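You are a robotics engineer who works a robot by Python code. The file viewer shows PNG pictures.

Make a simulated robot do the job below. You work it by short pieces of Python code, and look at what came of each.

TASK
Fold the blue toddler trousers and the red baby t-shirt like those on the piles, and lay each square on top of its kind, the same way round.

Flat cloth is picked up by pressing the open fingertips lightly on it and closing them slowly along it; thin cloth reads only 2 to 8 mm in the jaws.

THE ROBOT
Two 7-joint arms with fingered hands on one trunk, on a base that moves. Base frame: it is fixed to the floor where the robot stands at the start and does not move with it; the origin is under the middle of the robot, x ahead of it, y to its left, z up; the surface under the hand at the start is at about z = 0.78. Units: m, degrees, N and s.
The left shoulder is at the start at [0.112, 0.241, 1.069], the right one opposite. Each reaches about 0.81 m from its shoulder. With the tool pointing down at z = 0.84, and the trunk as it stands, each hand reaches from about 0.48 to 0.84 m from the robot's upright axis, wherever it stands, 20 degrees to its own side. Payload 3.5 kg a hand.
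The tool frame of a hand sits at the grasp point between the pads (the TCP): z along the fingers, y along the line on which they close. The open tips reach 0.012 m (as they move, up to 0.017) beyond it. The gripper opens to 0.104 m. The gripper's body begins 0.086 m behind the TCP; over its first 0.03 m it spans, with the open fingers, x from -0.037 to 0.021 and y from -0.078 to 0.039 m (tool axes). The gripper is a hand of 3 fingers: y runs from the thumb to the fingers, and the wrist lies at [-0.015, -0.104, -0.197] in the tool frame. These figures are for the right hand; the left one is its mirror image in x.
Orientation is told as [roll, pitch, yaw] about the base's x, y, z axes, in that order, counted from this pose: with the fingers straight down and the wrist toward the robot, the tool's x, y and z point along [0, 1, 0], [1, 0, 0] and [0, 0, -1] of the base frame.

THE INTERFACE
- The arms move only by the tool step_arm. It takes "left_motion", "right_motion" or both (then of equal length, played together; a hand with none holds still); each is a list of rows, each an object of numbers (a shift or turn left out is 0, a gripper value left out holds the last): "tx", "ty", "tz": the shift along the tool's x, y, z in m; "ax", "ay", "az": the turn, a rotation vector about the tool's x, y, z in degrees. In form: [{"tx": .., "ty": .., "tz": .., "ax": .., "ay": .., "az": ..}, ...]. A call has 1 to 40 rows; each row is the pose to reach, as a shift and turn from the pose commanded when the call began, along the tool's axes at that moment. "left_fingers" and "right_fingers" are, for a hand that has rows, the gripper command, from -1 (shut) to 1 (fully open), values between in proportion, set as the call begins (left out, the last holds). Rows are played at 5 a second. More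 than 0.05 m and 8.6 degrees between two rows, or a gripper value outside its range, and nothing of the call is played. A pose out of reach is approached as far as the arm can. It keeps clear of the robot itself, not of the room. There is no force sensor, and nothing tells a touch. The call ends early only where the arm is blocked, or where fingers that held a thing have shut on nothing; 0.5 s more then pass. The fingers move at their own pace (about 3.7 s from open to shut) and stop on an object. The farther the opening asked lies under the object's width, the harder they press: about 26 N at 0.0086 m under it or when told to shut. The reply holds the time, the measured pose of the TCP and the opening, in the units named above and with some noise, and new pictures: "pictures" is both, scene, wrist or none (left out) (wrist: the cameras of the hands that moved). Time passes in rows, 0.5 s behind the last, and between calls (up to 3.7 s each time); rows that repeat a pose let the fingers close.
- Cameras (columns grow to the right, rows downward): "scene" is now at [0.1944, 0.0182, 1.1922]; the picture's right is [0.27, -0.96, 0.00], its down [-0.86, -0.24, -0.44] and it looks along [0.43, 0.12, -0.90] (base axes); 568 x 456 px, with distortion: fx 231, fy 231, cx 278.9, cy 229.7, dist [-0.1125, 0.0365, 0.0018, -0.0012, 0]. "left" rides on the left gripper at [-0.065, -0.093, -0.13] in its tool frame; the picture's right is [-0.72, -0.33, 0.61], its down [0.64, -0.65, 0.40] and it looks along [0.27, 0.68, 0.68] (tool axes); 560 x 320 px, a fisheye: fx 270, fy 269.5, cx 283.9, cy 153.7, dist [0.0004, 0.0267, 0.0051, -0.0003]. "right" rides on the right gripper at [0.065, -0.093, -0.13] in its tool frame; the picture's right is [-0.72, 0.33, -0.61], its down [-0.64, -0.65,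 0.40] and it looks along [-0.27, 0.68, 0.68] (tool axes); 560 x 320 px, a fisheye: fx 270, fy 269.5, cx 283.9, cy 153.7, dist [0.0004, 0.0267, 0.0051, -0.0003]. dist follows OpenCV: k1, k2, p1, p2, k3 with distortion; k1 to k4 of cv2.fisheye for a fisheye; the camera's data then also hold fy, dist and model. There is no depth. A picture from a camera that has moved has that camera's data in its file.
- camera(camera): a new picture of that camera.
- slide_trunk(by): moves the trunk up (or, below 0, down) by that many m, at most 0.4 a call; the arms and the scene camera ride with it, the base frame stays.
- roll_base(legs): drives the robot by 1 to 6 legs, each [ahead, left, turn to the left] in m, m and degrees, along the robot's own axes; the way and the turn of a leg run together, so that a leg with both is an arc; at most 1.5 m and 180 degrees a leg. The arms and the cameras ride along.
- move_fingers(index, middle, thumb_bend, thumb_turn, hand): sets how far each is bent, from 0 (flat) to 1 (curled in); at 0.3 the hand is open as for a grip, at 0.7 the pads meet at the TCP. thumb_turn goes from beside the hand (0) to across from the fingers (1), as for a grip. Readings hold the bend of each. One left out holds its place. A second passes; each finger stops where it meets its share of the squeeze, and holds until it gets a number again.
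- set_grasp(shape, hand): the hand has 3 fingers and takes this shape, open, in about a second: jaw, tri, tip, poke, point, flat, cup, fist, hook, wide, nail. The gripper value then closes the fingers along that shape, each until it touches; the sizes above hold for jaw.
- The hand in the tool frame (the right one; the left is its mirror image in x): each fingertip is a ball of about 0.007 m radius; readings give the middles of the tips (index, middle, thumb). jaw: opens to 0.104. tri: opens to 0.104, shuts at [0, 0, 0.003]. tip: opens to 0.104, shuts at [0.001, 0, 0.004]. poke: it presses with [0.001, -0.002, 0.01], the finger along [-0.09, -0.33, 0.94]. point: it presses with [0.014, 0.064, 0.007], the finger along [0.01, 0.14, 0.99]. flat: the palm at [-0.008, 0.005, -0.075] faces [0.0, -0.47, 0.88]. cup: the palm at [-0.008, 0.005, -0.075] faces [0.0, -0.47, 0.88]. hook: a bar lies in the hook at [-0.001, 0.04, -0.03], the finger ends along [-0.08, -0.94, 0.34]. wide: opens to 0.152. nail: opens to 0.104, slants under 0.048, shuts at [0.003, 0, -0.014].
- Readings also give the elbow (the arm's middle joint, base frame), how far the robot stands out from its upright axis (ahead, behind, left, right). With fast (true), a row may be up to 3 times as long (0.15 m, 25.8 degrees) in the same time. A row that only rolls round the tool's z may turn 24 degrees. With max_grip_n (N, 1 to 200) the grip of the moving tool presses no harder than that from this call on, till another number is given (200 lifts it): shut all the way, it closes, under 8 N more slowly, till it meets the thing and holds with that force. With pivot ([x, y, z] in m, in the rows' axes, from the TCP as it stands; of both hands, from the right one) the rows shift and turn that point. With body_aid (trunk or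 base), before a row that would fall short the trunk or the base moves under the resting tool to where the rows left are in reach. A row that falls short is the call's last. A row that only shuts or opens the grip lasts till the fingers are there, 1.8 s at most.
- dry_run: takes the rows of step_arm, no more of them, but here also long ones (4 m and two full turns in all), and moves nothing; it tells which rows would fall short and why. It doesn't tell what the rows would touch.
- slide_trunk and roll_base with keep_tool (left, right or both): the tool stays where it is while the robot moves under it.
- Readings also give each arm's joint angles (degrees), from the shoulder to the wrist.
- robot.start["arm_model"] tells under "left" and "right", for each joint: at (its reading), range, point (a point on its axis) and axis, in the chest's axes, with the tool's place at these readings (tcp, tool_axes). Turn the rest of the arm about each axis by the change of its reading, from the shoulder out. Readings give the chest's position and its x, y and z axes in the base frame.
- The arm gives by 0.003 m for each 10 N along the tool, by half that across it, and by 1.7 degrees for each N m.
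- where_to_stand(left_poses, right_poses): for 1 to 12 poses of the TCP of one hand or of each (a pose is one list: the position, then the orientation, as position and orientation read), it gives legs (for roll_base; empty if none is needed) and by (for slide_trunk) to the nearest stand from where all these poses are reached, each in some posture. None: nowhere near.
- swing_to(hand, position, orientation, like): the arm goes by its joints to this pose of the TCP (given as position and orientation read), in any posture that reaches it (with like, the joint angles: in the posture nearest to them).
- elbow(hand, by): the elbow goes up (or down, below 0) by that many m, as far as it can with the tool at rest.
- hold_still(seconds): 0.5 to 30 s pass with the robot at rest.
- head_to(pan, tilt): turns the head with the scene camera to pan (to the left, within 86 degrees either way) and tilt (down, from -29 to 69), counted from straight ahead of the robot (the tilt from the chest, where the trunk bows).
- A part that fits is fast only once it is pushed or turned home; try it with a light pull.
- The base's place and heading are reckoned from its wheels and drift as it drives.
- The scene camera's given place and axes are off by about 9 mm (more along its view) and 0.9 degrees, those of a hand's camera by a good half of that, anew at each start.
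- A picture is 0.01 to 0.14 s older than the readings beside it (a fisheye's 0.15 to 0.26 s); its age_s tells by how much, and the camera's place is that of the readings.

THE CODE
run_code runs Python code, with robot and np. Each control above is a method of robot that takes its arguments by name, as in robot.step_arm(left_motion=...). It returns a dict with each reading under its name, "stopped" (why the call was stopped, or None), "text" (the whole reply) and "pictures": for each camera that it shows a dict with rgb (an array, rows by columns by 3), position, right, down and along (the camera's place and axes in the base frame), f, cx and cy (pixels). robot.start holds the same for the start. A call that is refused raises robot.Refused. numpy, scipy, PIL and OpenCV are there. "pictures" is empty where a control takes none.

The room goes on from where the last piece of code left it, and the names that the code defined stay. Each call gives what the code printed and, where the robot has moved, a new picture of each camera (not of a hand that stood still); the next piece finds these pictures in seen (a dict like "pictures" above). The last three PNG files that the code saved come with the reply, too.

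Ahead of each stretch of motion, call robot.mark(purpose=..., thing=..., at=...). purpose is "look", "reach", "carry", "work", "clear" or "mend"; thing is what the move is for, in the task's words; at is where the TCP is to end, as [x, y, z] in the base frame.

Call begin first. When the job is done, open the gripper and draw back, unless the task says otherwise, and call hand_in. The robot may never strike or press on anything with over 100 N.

Request:
begin()

```text
The code runs in /workdir/runs/start0.
clock: 0.0
left_position: [0.4385, 0.2367, 1.0071]
left_orientation: [0.0, -0.1, 0.0]
left_gripper_width: 0.1036
left_shape: jaw
left_bend: [0.3, 0.3, 0.3, 0.97]
left_fingertips: [[-0.0062, 0.058, 0.0033], [0.0113, 0.0585, 0.0043], [-0.0003, -0.0583, 0.002]]
left_joint angles: [99.4, 60.6, -48.5, 138.5, 78.9, -106.2, 69.0]
left_elbow: [0.28, 0.493, 1.072]
right_position: [0.4608, -0.1605, 1.0065]
right_orientation: [0.0, 0.0, 0.1]
right_gripper_width: 0.1036
right_shape: jaw
right_bend: [0.3, 0.3, 0.3, 0.97]
right_fingertips: [[0.006, 0.0584, 0.0033], [-0.0114, 0.0594, 0.0038], [0.0004, -0.0592, 0.0021]]
right_joint angles: [122.9, 48.3, -78.1, 132.6, 79.1, -96.5, 82.4]
right_elbow: [0.321, -0.447, 1.144]
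trunk travel left (down, up): [-0.168, 0.586]
robot x, y, heading: [0.001, -0.0029, 0.0]
stands out: [0.54, 0.24, 0.56, 0.51]
chest position: [0.0924, 0.0, 1.0743]
chest axes: [[0.9665, 0.0, -0.2565], [0.0, 1.0, 0.0], [0.2565, 0.0, 0.9665]]
head pan, tilt: [15.6, 63.7]
at 0 s; pictures: scene, right, left
```

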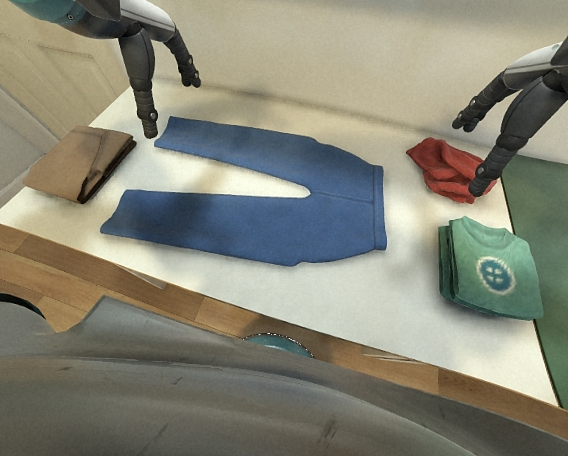

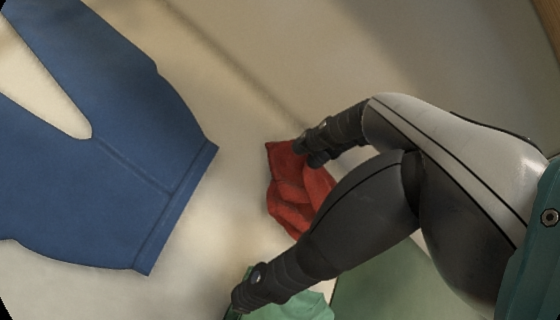

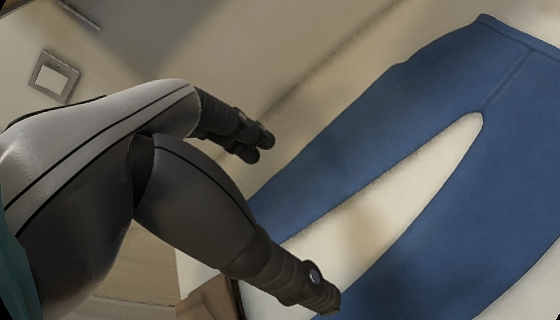

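```python
import numpy as np, cv2, json
from PIL import Image
S=robot.start
print(S.keys())
for k,p in S['pictures'].items():
    print(k,{a:(b if a!='rgb' else b.shape) for a,b in p.items()})
print(S['arm_model'])
def proj(p,P):
    P=np.asarray(P,float).reshape(-1,3)
    R=np.array([p['right'],p['down'],p['along']],float)
    c=(P-np.array(p['position']))@R.T
    fx=p['f'];fy=p.get('fy',fx);d=np.array(p.get('dist',[0]*5),float)
    if 'fish' in str(p.get('model','')):
        r=np.hypot(c[:,0],c[:,1]);th=np.arctan2(r,c[:,2])
        td=th*(1+d[0]*th**2+d[1]*th**4+d[2]*th**6+d[3]*th**8)
        s=td/np.maximum(r,1e-9)
        uv=np.stack([fx*c[:,0]*s+p['cx'],fy*c[:,1]*s+p['cy']],1)
        uv[th>1.6]=-1000
        return uv
    x=c[:,0]/c[:,2];y=c[:,1]/c[:,2];r2=x*x+y*y
    k=1+d[0]*r2+d[1]*r2**2+d[4]*r2**3
    xd=x*k+2*d[2]*x*y+d[3]*(r2+2*x*x);yd=y*k+d[2]*(r2+2*y*y)+2*d[3]*x*y
    uv=np.stack([fx*xd+p['cx'],fy*yd+p['cy']],1)
    uv[(c[:,2]<=0)|(r2>4)]=-1000
    return uv
def ray(p,uv):
    uv=np.asarray(uv,float).reshape(-1,1,2)
    K=np.array([[p['f'],0,p['cx']],[0,p.get('fy',p['f']),p['cy']],[0,0,1]],float)
    d=np.array(p['dist'],float)
    if 'fish' in str(p.get('model','')):
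        n=cv2.fisheye.undistortPoints(uv,K,d[:4]).reshape(-1,2)
    else:
        n=cv2.undistortPointsIter(uv,K,d,None,None,(3,100,1e-9)).reshape(-1,2)
    R=np.array([p['right'],p['down'],p['along']],float)
    v=np.c_[n,np.ones(len(n))]@R
    return v/np.linalg.norm(v,axis=1,keepdims=True)
def onz(p,uv,z=0.78):
    v=ray(p,uv);o=np.array(p['position'])
    return o+v*((z-o[2])/v[:,2:3])
def top(p,name=None,z=0.78,xr=(0.15,0.85),yr=(-0.65,0.65),res=0.001,grid=0.05,gl=True):
    xs=np.arange(xr[1],xr[0],-res);ys=np.arange(yr[1],yr[0],-res)
    X,Y=np.meshgrid(xs,ys,indexing='ij')
    uv=proj(p,np.stack([X.ravel(),Y.ravel(),np.full(X.size,z)],1)).astype(np.float32)
    im=cv2.remap(np.ascontiguousarray(p['rgb']),uv[:,0].reshape(X.shape),uv[:,1].reshape(X.shape),cv2.INTER_CUBIC)
    if grid:
        ov=im.copy()
        for x in np.arange(np.ceil(xr[0]/grid-1e-6)*grid,xr[1],grid):
            r=int(round((xr[1]-x)/res))
            if gl: cv2.line(ov,(0,r),(im.shape[1],r),(255,255,0),1)
        for y in np.arange(np.ceil(yr[0]/grid-1e-6)*grid,yr[1],grid):
            c=int(round((yr[1]-y)/res))
            if gl: cv2.line(ov,(c,0),(c,im.shape[0]),(255,255,0),1)
        im=cv2.addWeighted(im,0.75,ov,0.25,0)
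        for x in np.arange(np.ceil(xr[0]/grid-1e-6)*grid,xr[1],grid):
            r=int(round((xr[1]-x)/res));cv2.putText(im,'%.2f'%x,(2,r+4),0,0.4,(255,0,255),1)
        for y in np.arange(np.ceil(yr[0]/grid-1e-6)*grid,yr[1],grid):
            c=int(round((yr[1]-y)/res));cv2.putText(im,'%.2f'%y,(c-16,12),0,0.4,(255,0,255),1)
    if name: Image.fromarray(im).save(name)
    return im
def up(p,name,s=2,box=None):
    im=p['rgb']
    if box: im=im[box[1]:box[3],box[0]:box[2]]
    Image.fromarray(cv2.resize(im,None,fx=s,fy=s,interpolation=cv2.INTER_CUBIC)).save(name)
P0=S['pictures']
top(P0['scene'],'top.png')
up(P0['scene'],'a.png',7,(10,110,160,220))
up(P0['scene'],'b.png',5,(390,120,560,335))
```

```text
dict_keys(['stopped', 'text', 'clock', 'left_position', 'left_orientation', 'left_gripper_width', 'left_shape', 'left_bend', 'left_fingertips', 'left_joint angles', 'left_elbow', 'right_position', 'right_orientation', 'right_gripper_width', 'right_shape', 'right_bend', 'right_fingertips', 'right_joint angles', 'right_elbow', 'trunk travel left (down, up)', 'robot x, y, heading', 'stands out', 'chest position', 'chest axes', 'head pan, tilt', 'pictures', 'arm_model'])
scene {'position': array([0.1944, 0.0182, 1.1922]), 'right': array([ 0.2683, -0.9633,  0.    ]), 'down': array([-0.8639, -0.2406, -0.4425]), 'along': array([ 0.4263,  0.1187, -0.8968]), 'f': 231.0, 'cx': 278.9, 'cy': 229.7, 'fy': 231.0, 'dist': array([-0.1125,  0.0365,  0.0018, -0.0012,  0.    ]), 'model': 'radial', 'age_s': 0.136, 'rgb': (456, 568, 3)}
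right {'position': array([ 0.3673, -0.0968,  1.1368]), 'right': array([ 0.3254, -0.7188,  0.6143]), 'down': array([-0.6516, -0.6413, -0.4051]), 'along': array([ 0.6852, -0.2685, -0.6771]), 'f': 270.0, 'cx': 283.9, 'cy': 153.7, 'fy': 269.5, 'dist': array([ 0.0004,  0.0267,  0.0051, -0.0003]), 'model': 'fisheye', 'age_s': 0.215, 'rgb': (320, 560, 3)}
left {'position': array([0.3452, 0.1721, 1.1372]), 'right': array([-0.3249, -0.72  , -0.6133]), 'down': array([-0.651 ,  0.6407, -0.4073]), 'along': array([ 0.6861,  0.2669, -0.6767]), 'f': 270.0, 'cx': 283.9, 'cy': 153.7, 'fy': 269.5, 'dist': array([ 0.0004,  0.0267,  0.0051, -0.0003]), 'model': 'fisheye', 'age_s': 0.238, 'rgb': (320, 560, 3)}
{'left': {'at': [99.39, 60.61, -48.49, 138.47, 78.94, -106.2, 68.96], 'range': [[-66.0, 170.0], [-23.0, 147.0], [-147.0, 147.0], [2.0, 144.0], [-164.0, 164.0], [-115.0, 115.0], [-172.0, 172.0]], 'point': [[0.02, 0.1735, 0.0], [0.02, 0.2405, 0.0], [0.0638, 0.3194, 0.0072], [0.1814, 0.4927, 0.046], [0.2015, 0.4216, 0.1034], [0.2001, 0.252, 0.1875], [0.2434, 0.252, 0.1536]], 'axis': [[0.0, -1.0, 0.0], [-0.1632, 0.0, 0.9866], [-0.4842, -0.8713, -0.0801], [0.6919, -0.3252, -0.6446], [0.0073, 0.8959, -0.4442], [-0.5758, -0.3594, -0.7344], [-0.7871, 0.0008, 0.6168]], 'slides': [False, False, False, False, False, False, False], 'tcp': [0.3518, 0.2367, 0.0238], 'tool_axes': [[0.0005, 1.0, -0.0007], [0.9663, -0.0003, 0.2575], [0.2575, -0.0008, -0.9663]]}, 'right': {'at': [122.93, 48.25, -78.14, 132.58, 79.11, -96.55, 82.36], 'range': [[-66.0, 170.0], [-23.0, 147.0], [-147.0, 147.0], [2.0, 144.0], [-164.0, 164.0], [-115.0, 115.0], [-172.0, 172.0]], 'point': [[0.02, -0.1735, 0.0], [0.02, -0.2405, 0.0], [0.0706, -0.308, 0.0328], [0.2029, -0.4468, 0.1255], [0.2237, -0.3622, 0.1598], [0.222, -0.1758,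 0.1928], [0.2652, -0.1758, 0.1589]], 'axis': [[0.0, -1.0, 0.0], [0.5437, 0.0, -0.8393], [0.5588, -0.7461, 0.362], [-0.6608, -0.1369, 0.738], [-0.0092, 0.9846, 0.1744], [0.6122, -0.1324, 0.7795], [0.7865, 0.0009, -0.6176]], 'slides': [False, False, False, False, False, False, False], 'tcp': [0.3735, -0.1605, 0.029], 'tool_axes': [[-0.0011, 1.0, 0.0001], [0.9665, 0.001, 0.2565], [0.2565, 0.0004, -0.9665]]}}
at 0 s; pictures: top.png, a.png, b.png
```

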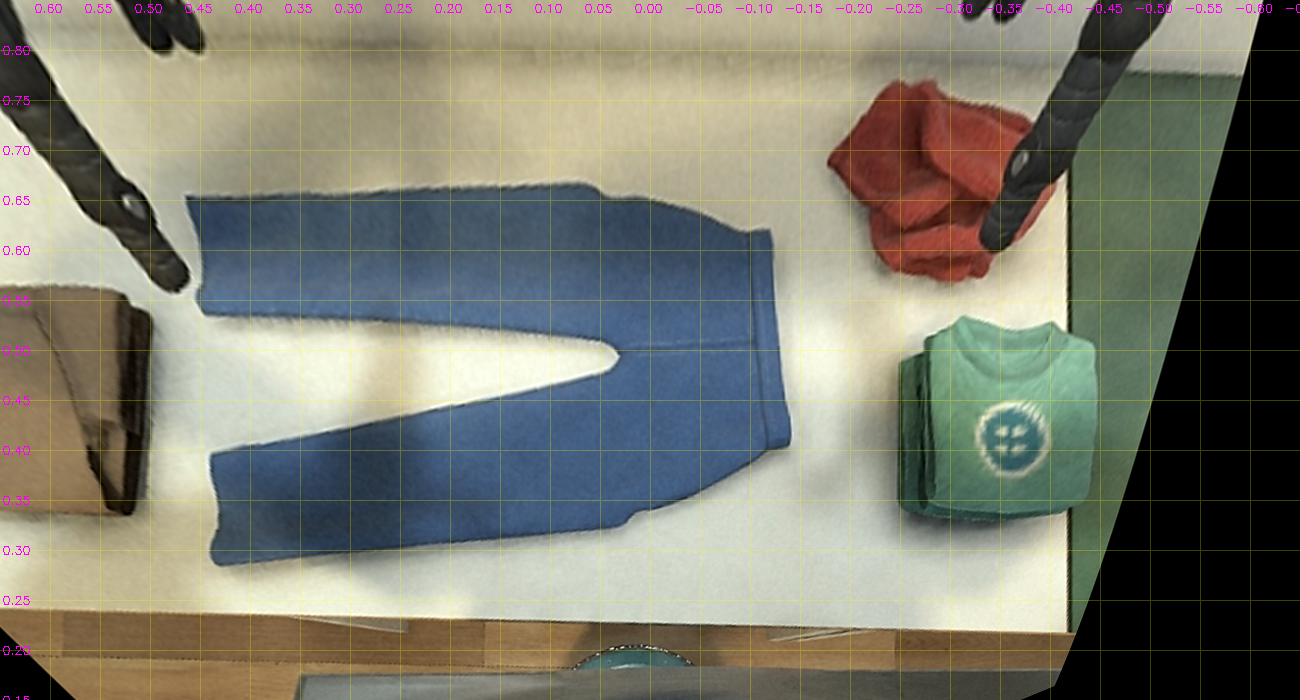

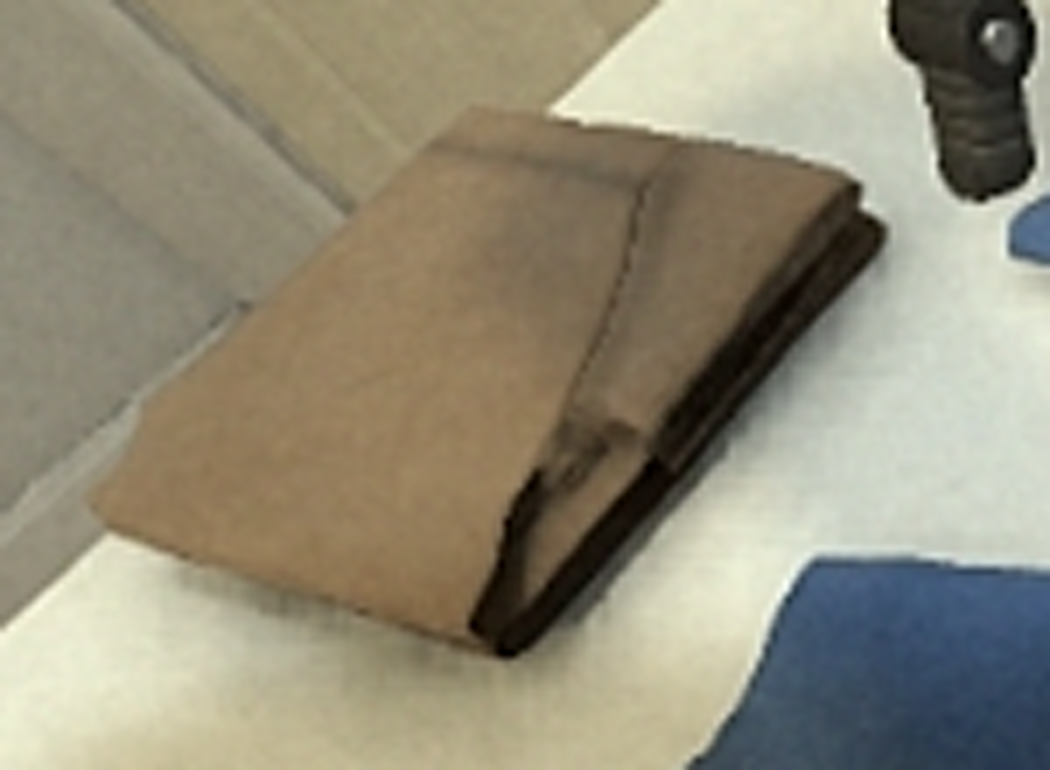

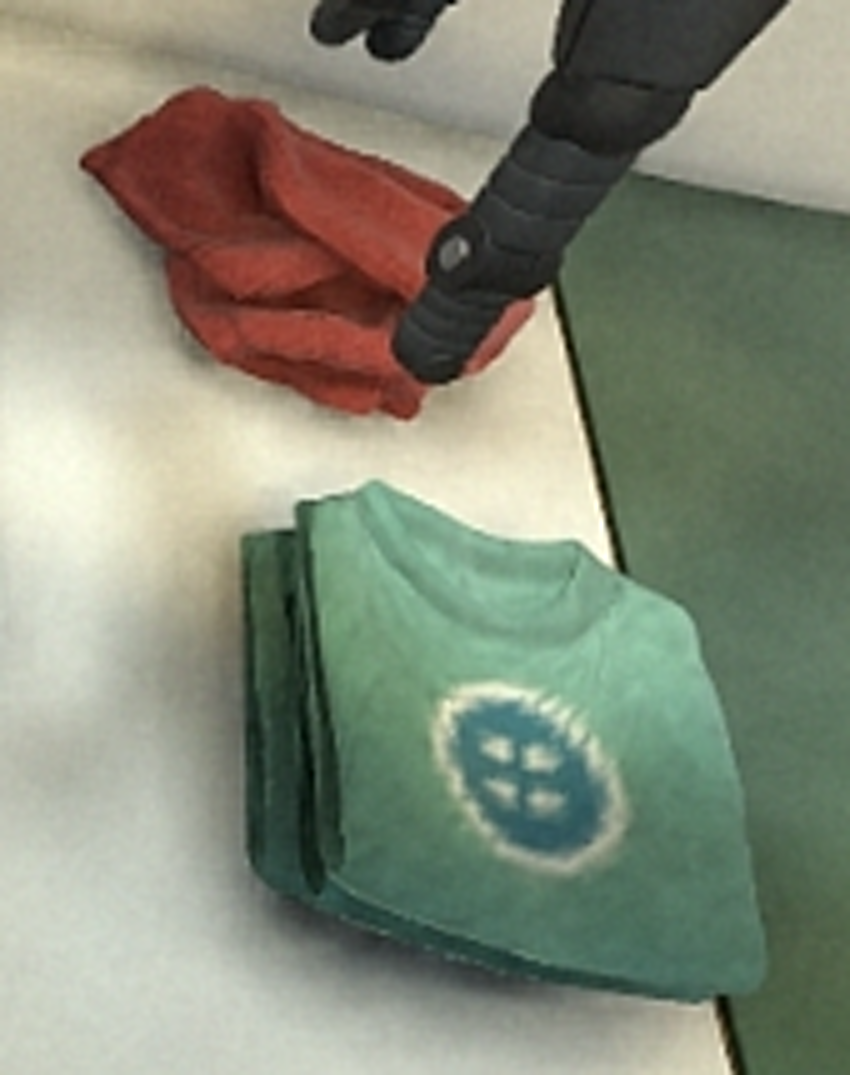

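```python
def avg(cam,n=6):
    ps=[robot.camera(camera=cam)['pictures'][cam] for _ in range(n)]
    p=dict(ps[-1]);p['rgb']=np.mean([q['rgb'].astype(float) for q in ps],0).round().astype(np.uint8)
    return p
s0=avg('scene');l0=avg('left');r0=avg('right')
robot.mark(purpose='look',thing='pile of folded trousers',at=[0.44,0.24,1.0])
r=robot.head_to(pan=58,tilt=42)
print(r['text'])
s1=avg('scene',8)
print({a:b for a,b in s1.items() if a!='rgb'})
up(s1,'a.png',2)
```

```text
clock: 1.5
left_position: [0.4385, 0.2367, 1.0071]
left_orientation: [0.0, -0.1, 0.0]
left_gripper_width: 0.1036
left_shape: jaw
left_bend: [0.3, 0.3, 0.3, 0.97]
left_fingertips: [[-0.0062, 0.058, 0.0033], [0.0113, 0.0585, 0.0043], [-0.0003, -0.0583, 0.002]]
left_joint angles: [99.4, 60.6, -48.5, 138.5, 78.9, -106.2, 69.0]
left_elbow: [0.28, 0.493, 1.072]
right_position: [0.4608, -0.1605, 1.0065]
right_orientation: [0.0, 0.0, 0.1]
right_gripper_width: 0.1036
right_shape: jaw
right_bend: [0.3, 0.3, 0.3, 0.97]
right_fingertips: [[0.006, 0.0584, 0.0033], [-0.0114, 0.0594, 0.0038], [0.0004, -0.0592, 0.0021]]
right_joint angles: [122.9, 48.3, -78.1, 132.6, 79.1, -96.5, 82.4]
right_elbow: [0.321, -0.447, 1.144]
trunk travel left (down, up): [-0.168, 0.586]
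robot x, y, heading: [0.001, -0.0029, 0.0]
stands out: [0.54, 0.24, 0.56, 0.51]
chest position: [0.0924, 0.0, 1.0743]
chest axes: [[0.9665, 0.0, -0.2565], [0.0, 1.0, 0.0], [0.2565, 0.0, 0.9665]]
head pan, tilt: [58.0, 42.0]
{'position': array([0.1784, 0.079 , 1.2232]), 'right': array([ 0.8476, -0.5306,  0.    ]), 'down': array([-0.3547, -0.5667, -0.7436]), 'along': array([ 0.3945,  0.6303, -0.6686]), 'f': 231.0, 'cx': 278.9, 'cy': 229.7, 'fy': 231.0, 'dist': array([-0.1125,  0.0365,  0.0018, -0.0012,  0.    ]), 'model': 'radial', 'age_s': 0.12}
at 1 s; pictures: scene, a.png
```

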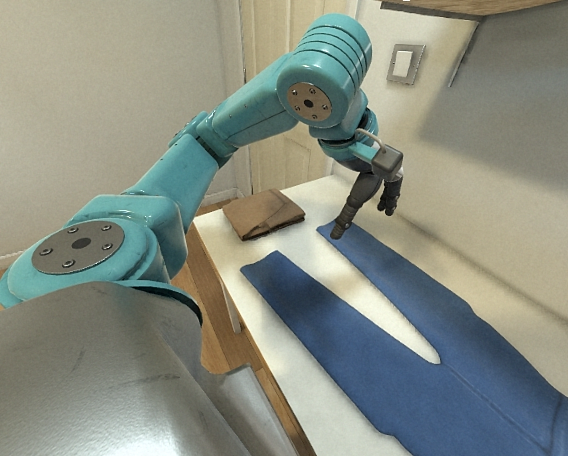

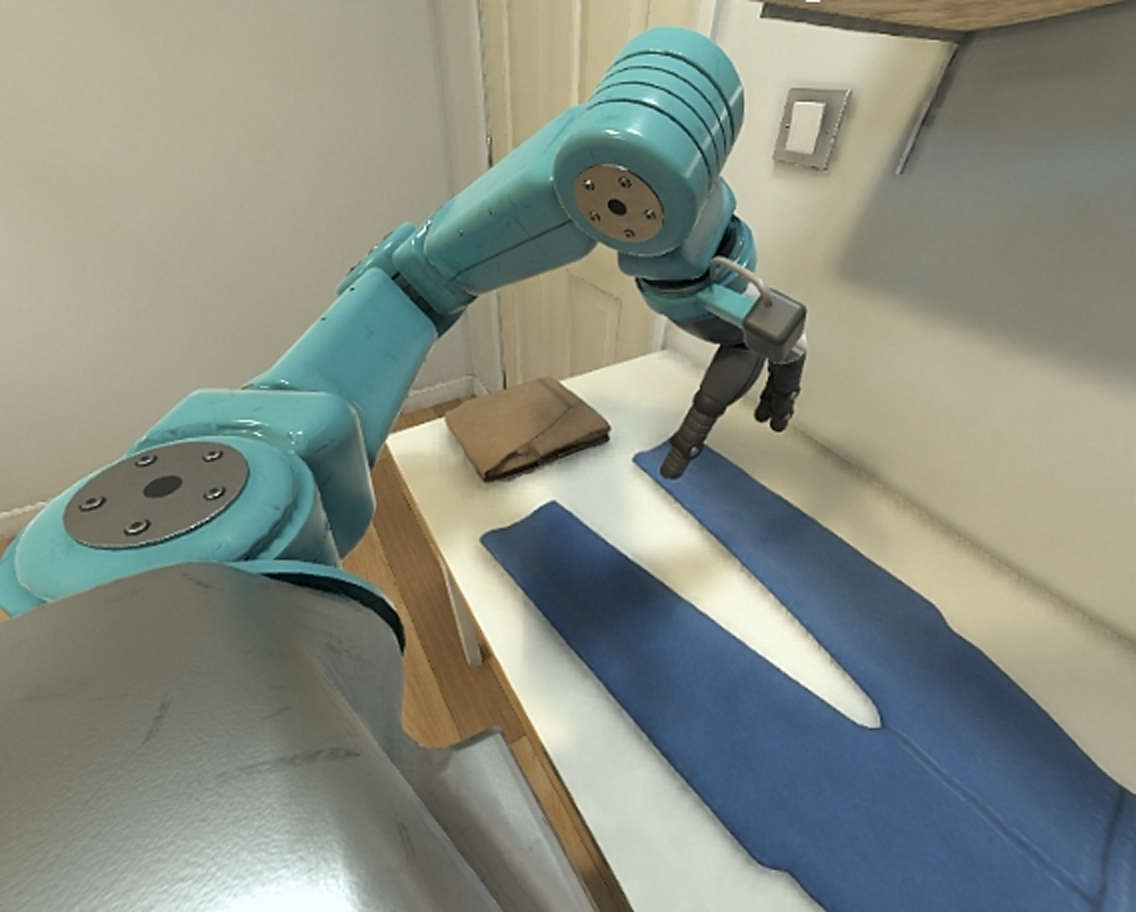

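```python
up(s1,'a.png',10,(210,175,320,255))
up(s0,'b.png',8,(10,110,160,220))
a=top(s0,None,z=0.81,xr=(0.25,0.62),yr=(0.42,0.75),res=0.0005)
b=top(s1,None,z=0.81,xr=(0.25,0.62),yr=(0.42,0.75),res=0.0005)
Image.fromarray(np.hstack([a,b])).save('c.png')
```

```text
at 1 s; pictures: a.png, b.png, c.png
```

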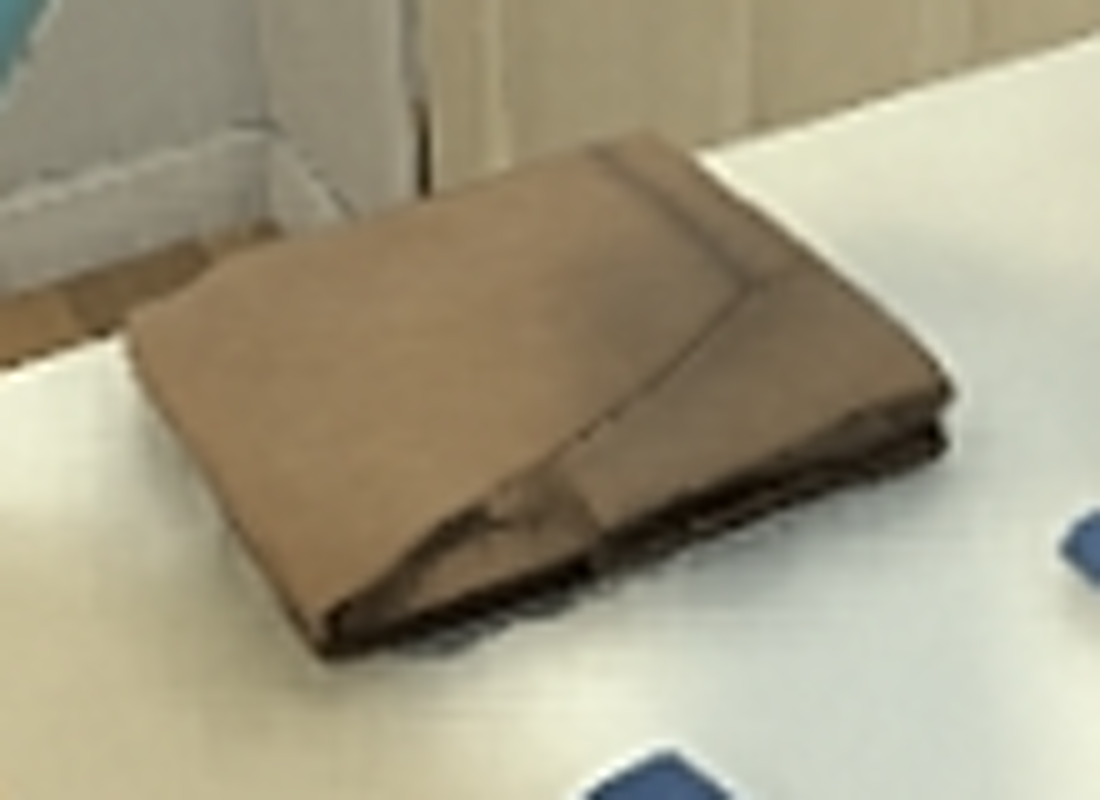

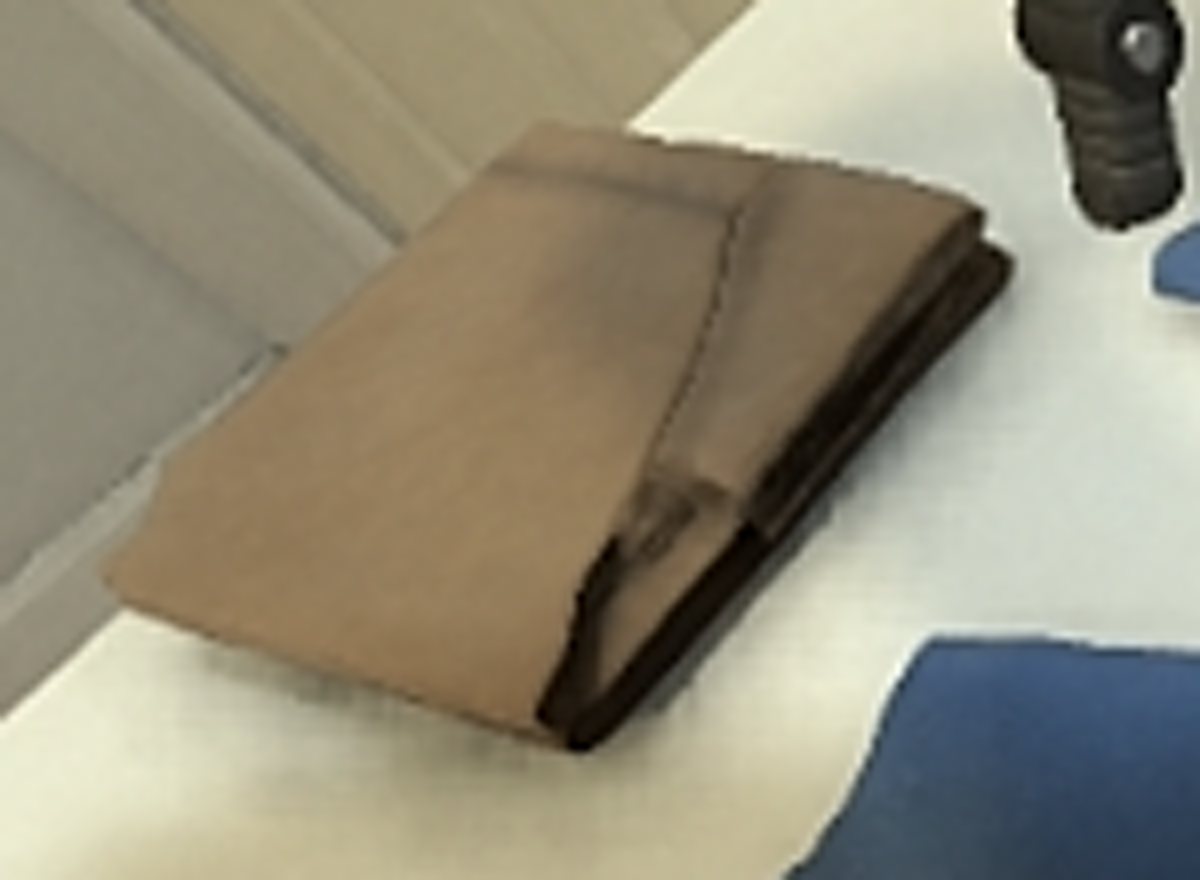

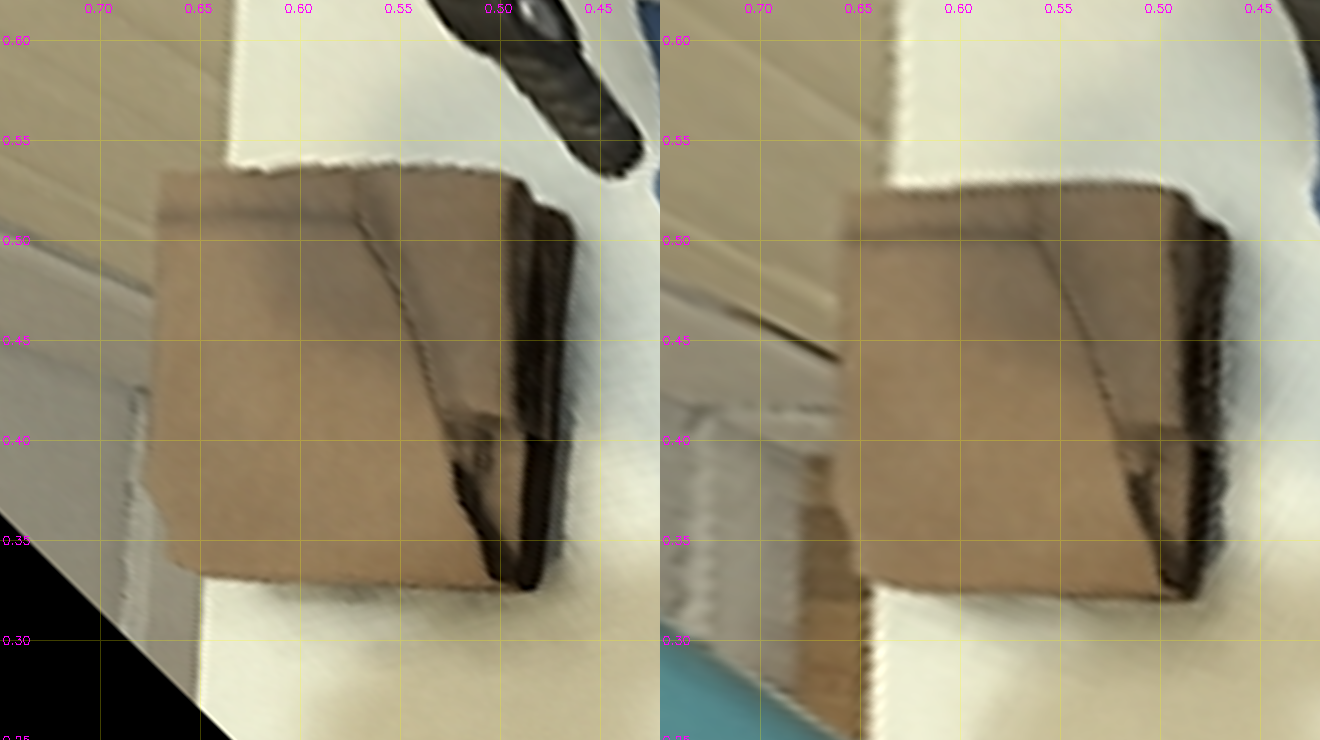

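```python
from scipy.spatial.transform import Rotation as Rot, Slerp
def onx(p,uv,x):
    v=ray(p,uv);o=np.array(p['position']);return o+v*((x-o[0])/v[:,0:1])
print('wall pts',onx(s1,[(450,87),(483,19),(403,64)],0.80).round(3))
zs=onx(s1,[(483,19)],0.80)[0,2]
print('shelf',onz(s1,[(483,19),(381,7),(567,1)],zs).round(3))
def tri(obs):
    A=np.zeros((3,3));b=np.zeros(3)
    for p,uv in obs:
        v=ray(p,[uv])[0];M=np.eye(3)-np.outer(v,v);A+=M;b+=M@np.array(p['position'])
    X=np.linalg.solve(A,b)
    return X,[ (proj(p,X)[0]-uv).round(1) for p,uv in obs]
print('crotch',tri([(s0,(310,193)),(r0,(92,134)),(l0,(481,114)),(s1,(440,362))]))
print('waist far',tri([(s0,(383,167)),(r0,(219,147)),(l0,(481,13))]))
print('waist near',tri([(s0,(386,249)),(r0,(148,276))]))
print('red tip',tri([(s0,(406,152)),(r0,(266,143))]))
a=top(l0,None,xr=(0.25,0.85),yr=(-0.45,0.55),res=0.001)
b=top(r0,None,xr=(0.25,0.85),yr=(-0.45,0.55),res=0.001)
Image.fromarray(np.vstack([a,b])).save('c.png')
top(s1,'a.png',xr=(0.15,0.9),yr=(-0.3,0.8))
R0=np.array([[0,1,0],[1,0,0],[0,0,-1]],float).T
def Rm(rpy): return Rot.from_euler('xyz',rpy,degrees=True).as_matrix()@R0
def rpy(R): return Rot.from_matrix(R@R0.T).as_euler('xyz',degrees=True)
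print(robot.where_to_stand(left_poses=[[0.30,0.42,0.79,0,0,0],[0.47,0.43,0.95,0,0,0],[0.65,0.44,0.80,0,0,0]],right_poses=[[0.41,-0.11,0.79,0,0,0],[0.51,-0.11,0.9,0,0,0],[0.62,-0.10,0.80,0,0,0]]))
```

```text
wall pts [[0.8   0.354 1.145]
 [0.8   0.349 1.254]
 [0.8   0.485 1.176]]
shelf [[0.8   0.349 1.254]
 [0.474 0.322 1.254]
 [0.738 0.237 1.254]]
crotch (array([0.50338969, 0.02747775, 0.77794762]), [array([ 2.5, -2.3]), array([-3.8,  2.8]), array([-2.8,  4.7]), array([3.1, 1.2])])
waist far (array([ 0.62074114, -0.126335  ,  0.79468296]), [array([ 4.3, -4.6]), array([-3.2,  1.8]), array([0.6, 4.7])])
waist near (array([ 0.41125089, -0.14841578,  0.76730314]), [array([1.3, 1. ]), array([-1.1, -2.2])])
red tip (array([ 0.81920618, -0.22741162,  0.6735568 ]), [array([-0.5, -0.9]), array([0. , 1.3])])
{'stopped': None, 'text': 'legs: [[0.075, 0.0, 0.0]]\nby: 0.1', 'legs': [[0.075, 0.0, 0.0]], 'by': 0.1, 'pictures': {}}
at 1 s; pictures: scene, c.png, a.png
```

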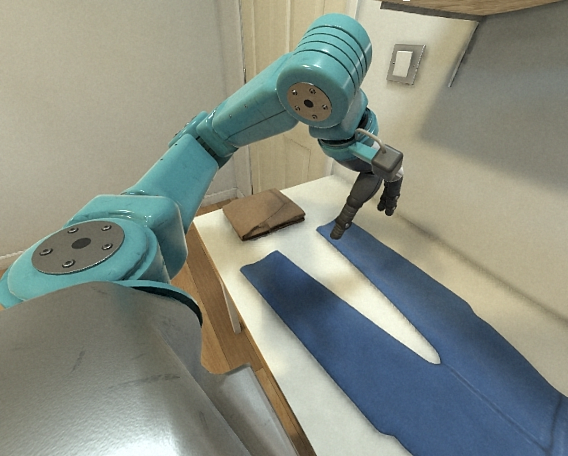

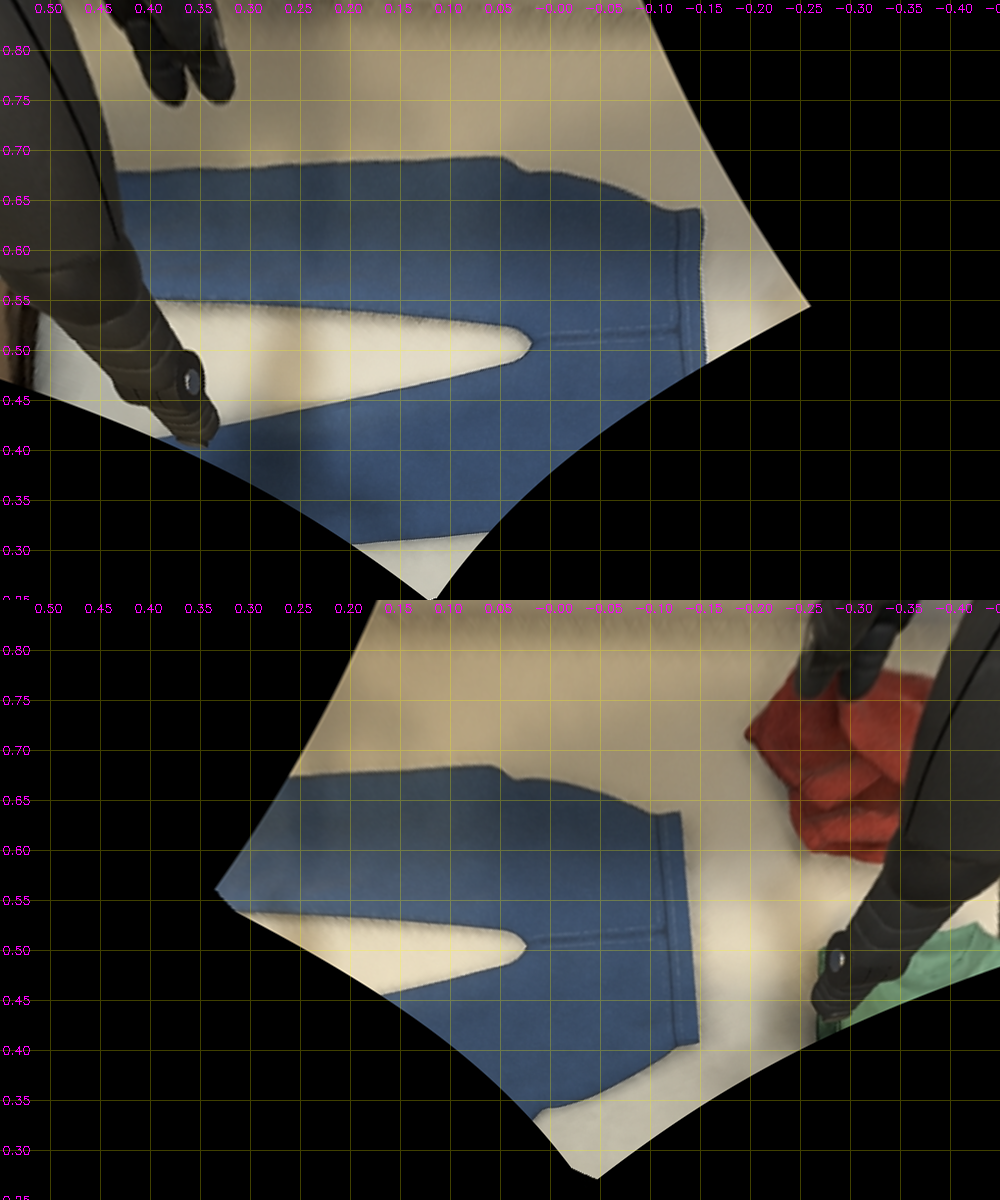

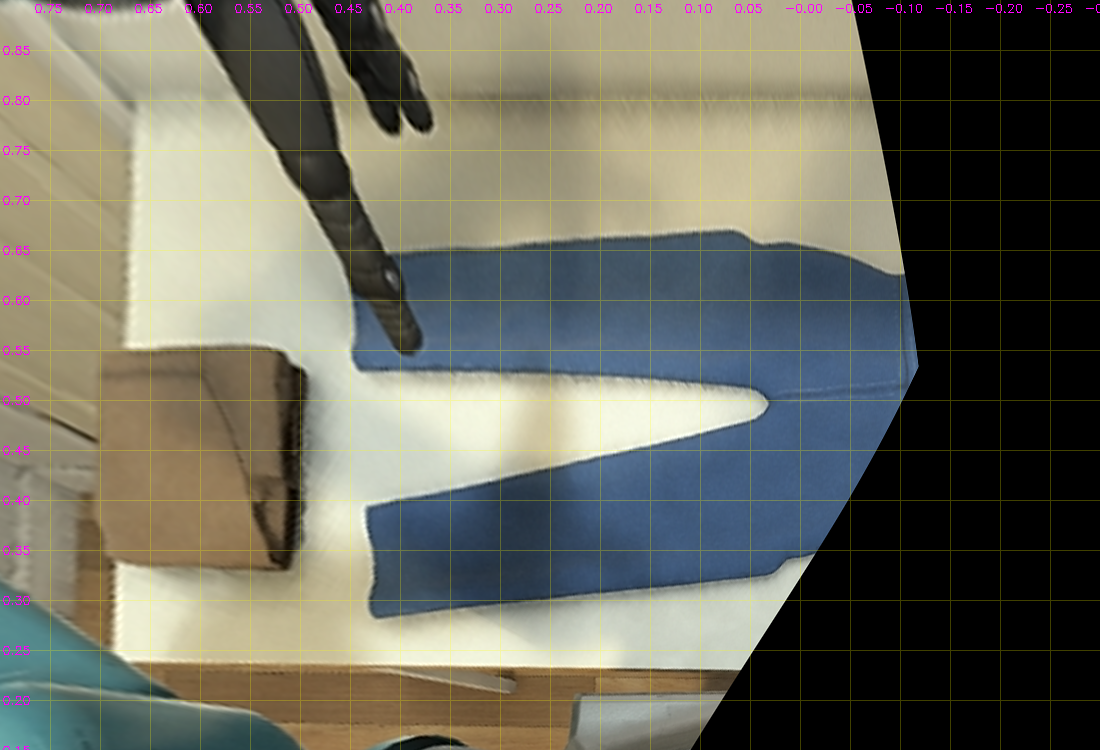

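```python
from scipy.optimize import least_squares
AM=S['arm_model']
def fk(h,q,chest=None):
    m=AM[h];R=np.eye(3);t=np.zeros(3);pts=[]
    for i in range(7):
        a=np.array(m['axis'][i]);a/=np.linalg.norm(a);p=np.array(m['point'][i])
        pts.append(R@p+t)
        Ri=Rot.from_rotvec(a*np.radians(q[i]-m['at'][i])).as_matrix()
        t=R@(p-Ri@p)+t;R=R@Ri
    P=R@np.array(m['tcp'])+t;Rt=R@np.array(m['tool_axes']).T
    if chest is None: chest=CH
    cp,cR=chest
    return cp+cR@P,cR@Rt,np.array([cp+cR@p for p in pts])
def chest_of(r): return np.array(r['chest position']),np.array(r['chest axes']).T
CH=chest_of(S)
print(fk('left',S['left_joint angles']))
def ik(h,P,R,q0,chest=None,margin=2):
    rg=np.array(AM[h]['range']);lo=rg[:,0]+margin;hi=rg[:,1]-margin
    q0=np.clip(q0,lo+.01,hi-.01)
    def f(q):
        p,r,_=fk(h,q,chest)
        return np.r_[(p-P)*1000,Rot.from_matrix(r@R.T).as_rotvec()*300,(q-q0)*0.003]
    s=least_squares(f,q0,bounds=(lo,hi))
    return s.x,np.linalg.norm(s.fun[:3]),np.linalg.norm(s.fun[3:6])/300*57.3
last=r
CMD={h:(np.array(S[h+'_position']),Rm(S[h+'_orientation'])) for h in('left','right')}
def rows_of(h,poses,base=None):
    p0,Rb=base or CMD[h];out=[]
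    for p,R in poses:
        t=Rb.T@(np.array(p)-p0);a=np.degrees(Rot.from_matrix(Rb.T@R).as_rotvec())
        out.append(dict(tx=float(t[0]),ty=float(t[1]),tz=float(t[2]),ax=float(a[0]),ay=float(a[1]),az=float(a[2])))
    return out
def dry(h,wps):
    return robot.dry_run(**{h+'_motion':rows_of(h,[(np.array(w[:3]),Rm(w[3:])) for w in wps])})['text']
for h,ws in [('left',[[0.30,0.42,0.79,0,0,0],[0.47,0.43,0.95,0,0,0],[0.65,0.44,0.80,0,0,0]]),('right',[[0.41,-0.11,0.79,0,0,0],[0.51,-0.11,0.9,0,0,0],[0.62,-0.10,0.80,0,0,0]])]:
    for w in ws:
        q,e,er=ik(h,np.array(w[:3]),Rm(w[3:]),np.array(S[h+'_joint angles']))
        print(h,w,q.round(0),round(e,1),round(er,1))
        print('   ',dry(h,[w]))
```

```text
(array([0.4385602 , 0.23661686, 1.00710342]), array([[ 4.74920402e-05,  9.99976577e-01,  1.83576449e-03],
       [ 1.00000003e+00, -4.30916881e-05, -8.13894689e-04],
       [-8.18916730e-04,  1.83555967e-03, -9.99976522e-01]]), array([[0.11173   , 0.1735    , 1.06917   ],
       [0.11173   , 0.2405    , 1.06917   ],
       [0.15592395, 0.31939225, 1.0649005 ],
       [0.27956791, 0.49266926, 1.07225098],
       [0.31366521, 0.42153203, 1.12255538],
       [0.33376608, 0.25189279, 1.20414465],
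       [0.36695607, 0.25190067, 1.160301  ]]))
left [0.3, 0.42, 0.79, 0, 0, 0] [ -3. 138. -60. 142. -61. -37. 170.] 11.5 1.5
    left hand would fall short: row 1 (row 1: joint 4 at its end (1 is at the shoulder); short by 0.277 m and 0.0 degrees; the last pose is in reach with the trunk moved by 0.05 m; with body_aid the robot looks for a place from which the rows are in reach)
left fingertips at the last pose, as now bent (base frame): [[0.358, 0.414, 0.787], [0.359, 0.431, 0.786], [0.241, 0.42, 0.788]]
left [0.47, 0.43, 0.95, 0, 0, 0] [ 92.  95. -62. 121.  82. -69.  28.] 0.0 0.0
    every row is in reach
left fingertips at the last pose, as now bent (base frame): [[0.528, 0.424, 0.947], [0.529, 0.441, 0.946], [0.411, 0.43, 0.948]]
left [0.65, 0.44, 0.8, 0, 0, 0] [ 76.  60. -60.  77.  66. -55.  16.] 0.0 0.0
    every row is in reach
left fingertips at the last pose, as now bent (base frame): [[0.708, 0.434, 0.797], [0.709, 0.451, 0.796], [0.591, 0.44, 0.798]]
right [0.41, -0.11, 0.79, 0, 0, 0] [ 111.   31. -118.  142.   40.  -87.  119.] 3.3 0.3
    every row is in reach
right fingertips at the last pose, as now bent (base frame): [[0.468, -0.104, 0.787], [0.469, -0.121, 0.786], [0.351, -0.11, 0.788]]
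right [0.51, -0.11, 0.9, 0, 0, 0] [110.  38. -90. 126.  58. -89.  88.] 0.0 0.0
    every row is in reach
right fingertips at the last pose, as now bent (base frame): [[0.568, -0.104, 0.897], [0.569, -0.121, 0.896], [0.451, -0.11, 0.898]]
right [0.62, -0.1, 0.8, 0, 0, 0] [ 99.  29. -96.  97.  48. -71.  78.] 0.0 0.0
    every row is in reach
right fingertips at the last pose, as now bent (base frame): [[0.678, -0.094, 0.797], [0.679, -0.111, 0.796], [0.561, -0.1, 0.798]]
at 1 s; pictures: scene
```

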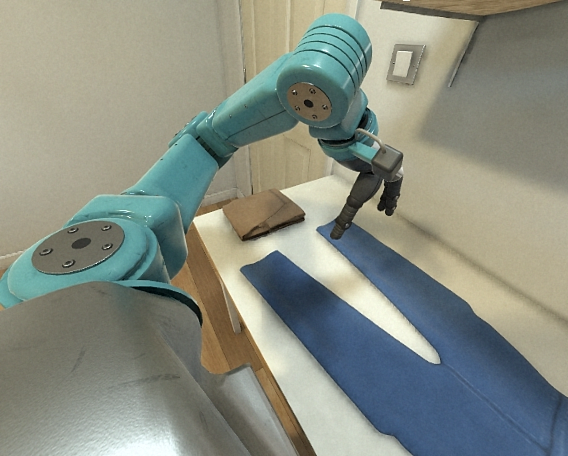

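```python
robot.mark(purpose='look',thing='shelf above the table and the red t-shirt',at=[0.46,-0.16,1.0])
r=robot.head_to(pan=-8,tilt=28)
s2=avg('scene',6)
print({a:b for a,b in s2.items() if a!='rgb'})
up(s2,'a.png',2)
```

```text
{'position': array([ 0.2304, -0.0144,  1.247 ]), 'right': array([-0.1408, -0.99  ,  0.    ]), 'down': array([-0.4658,  0.0662, -0.8824]), 'along': array([ 0.8736, -0.1242, -0.4705]), 'f': 231.0, 'cx': 278.9, 'cy': 229.7, 'fy': 231.0, 'dist': array([-0.1125,  0.0365,  0.0018, -0.0012,  0.    ]), 'model': 'radial', 'age_s': 0.117}
at 3 s; pictures: scene, a.png
```

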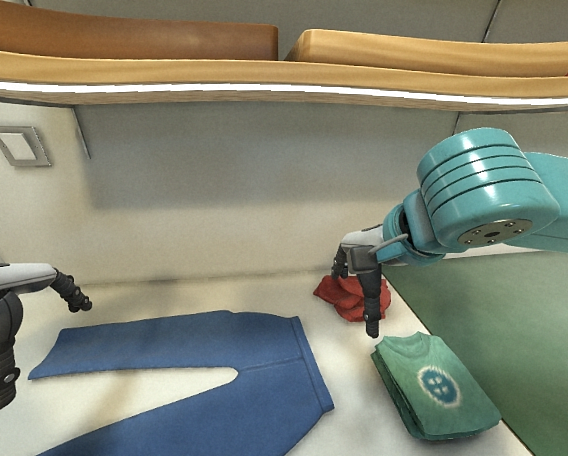

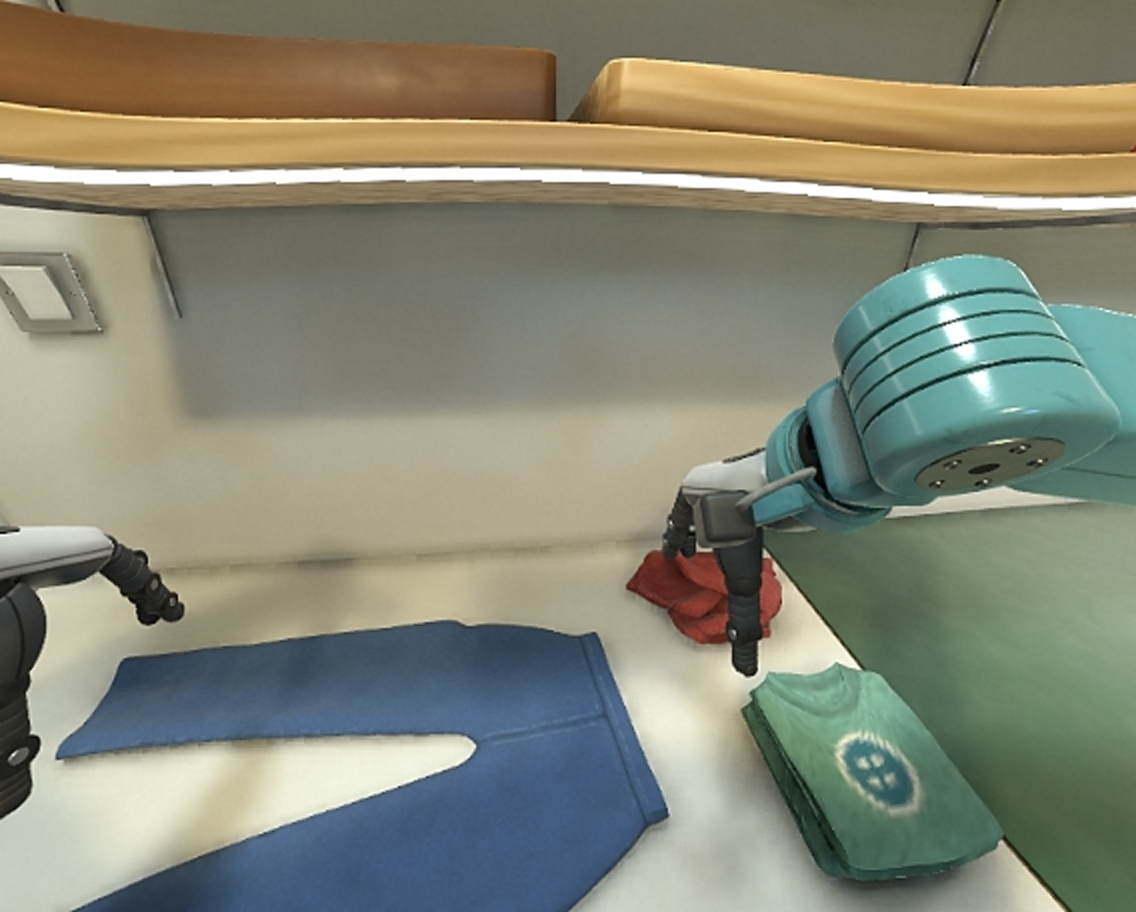

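```python
robot.mark(purpose='reach',thing='blue toddler trousers',at=[0.30,0.42,0.79])
r=robot.slide_trunk(by=0.14,keep_tool='both')
print(r['text'])
s3=avg('scene',6)
print({a:b for a,b in s3.items() if a!='rgb'})
up(s3,'a.png',2)
```

```text
clock: 6.1
left_position: [0.4387, 0.2365, 1.0061]
left_orientation: [-0.1, 0.0, 0.0]
left_gripper_width: 0.1036
left_shape: jaw
left_bend: [0.3, 0.3, 0.3, 0.97]
left_fingertips: [[-0.0062, 0.058, 0.0033], [0.0113, 0.0585, 0.0043], [-0.0003, -0.0583, 0.002]]
left_joint angles: [72.9, 63.8, -65.1, 136.0, 50.5, -85.7, 67.9]
left_elbow: [0.211, 0.499, 1.159]
right_position: [0.4607, -0.1603, 1.0055]
right_orientation: [0.0, 0.1, 0.1]
right_gripper_width: 0.1036
right_shape: jaw
right_bend: [0.3, 0.3, 0.3, 0.97]
right_fingertips: [[0.006, 0.0584, 0.0033], [-0.0114, 0.0594, 0.0038], [0.0004, -0.0592, 0.0021]]
right_joint angles: [99.9, 48.1, -95.4, 129.5, 52.6, -81.7, 85.2]
right_elbow: [0.286, -0.446, 1.221]
trunk travel left (down, up): [-0.308, 0.446]
robot x, y, heading: [0.001, -0.0029, 0.0]
stands out: [0.54, 0.24, 0.57, 0.51]
chest position: [0.0435, 0.0, 1.2147]
chest axes: [[0.9927, 0.0, -0.1206], [0.0, 1.0, 0.0], [0.1206, 0.0, 0.9927]]
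head pan, tilt: [-8.1, 28.1]
{'position': array([ 0.1676, -0.0144,  1.3915]), 'right': array([-0.1409, -0.99  ,  0.    ]), 'down': array([-0.4659,  0.0663, -0.8823]), 'along': array([ 0.8735, -0.1243, -0.4706]), 'f': 231.0, 'cx': 278.9, 'cy': 229.7, 'fy': 231.0, 'dist': array([-0.1125,  0.0365,  0.0018, -0.0012,  0.    ]), 'model': 'radial', 'age_s': 0.106}
at 6 s; pictures: scene, a.png
```

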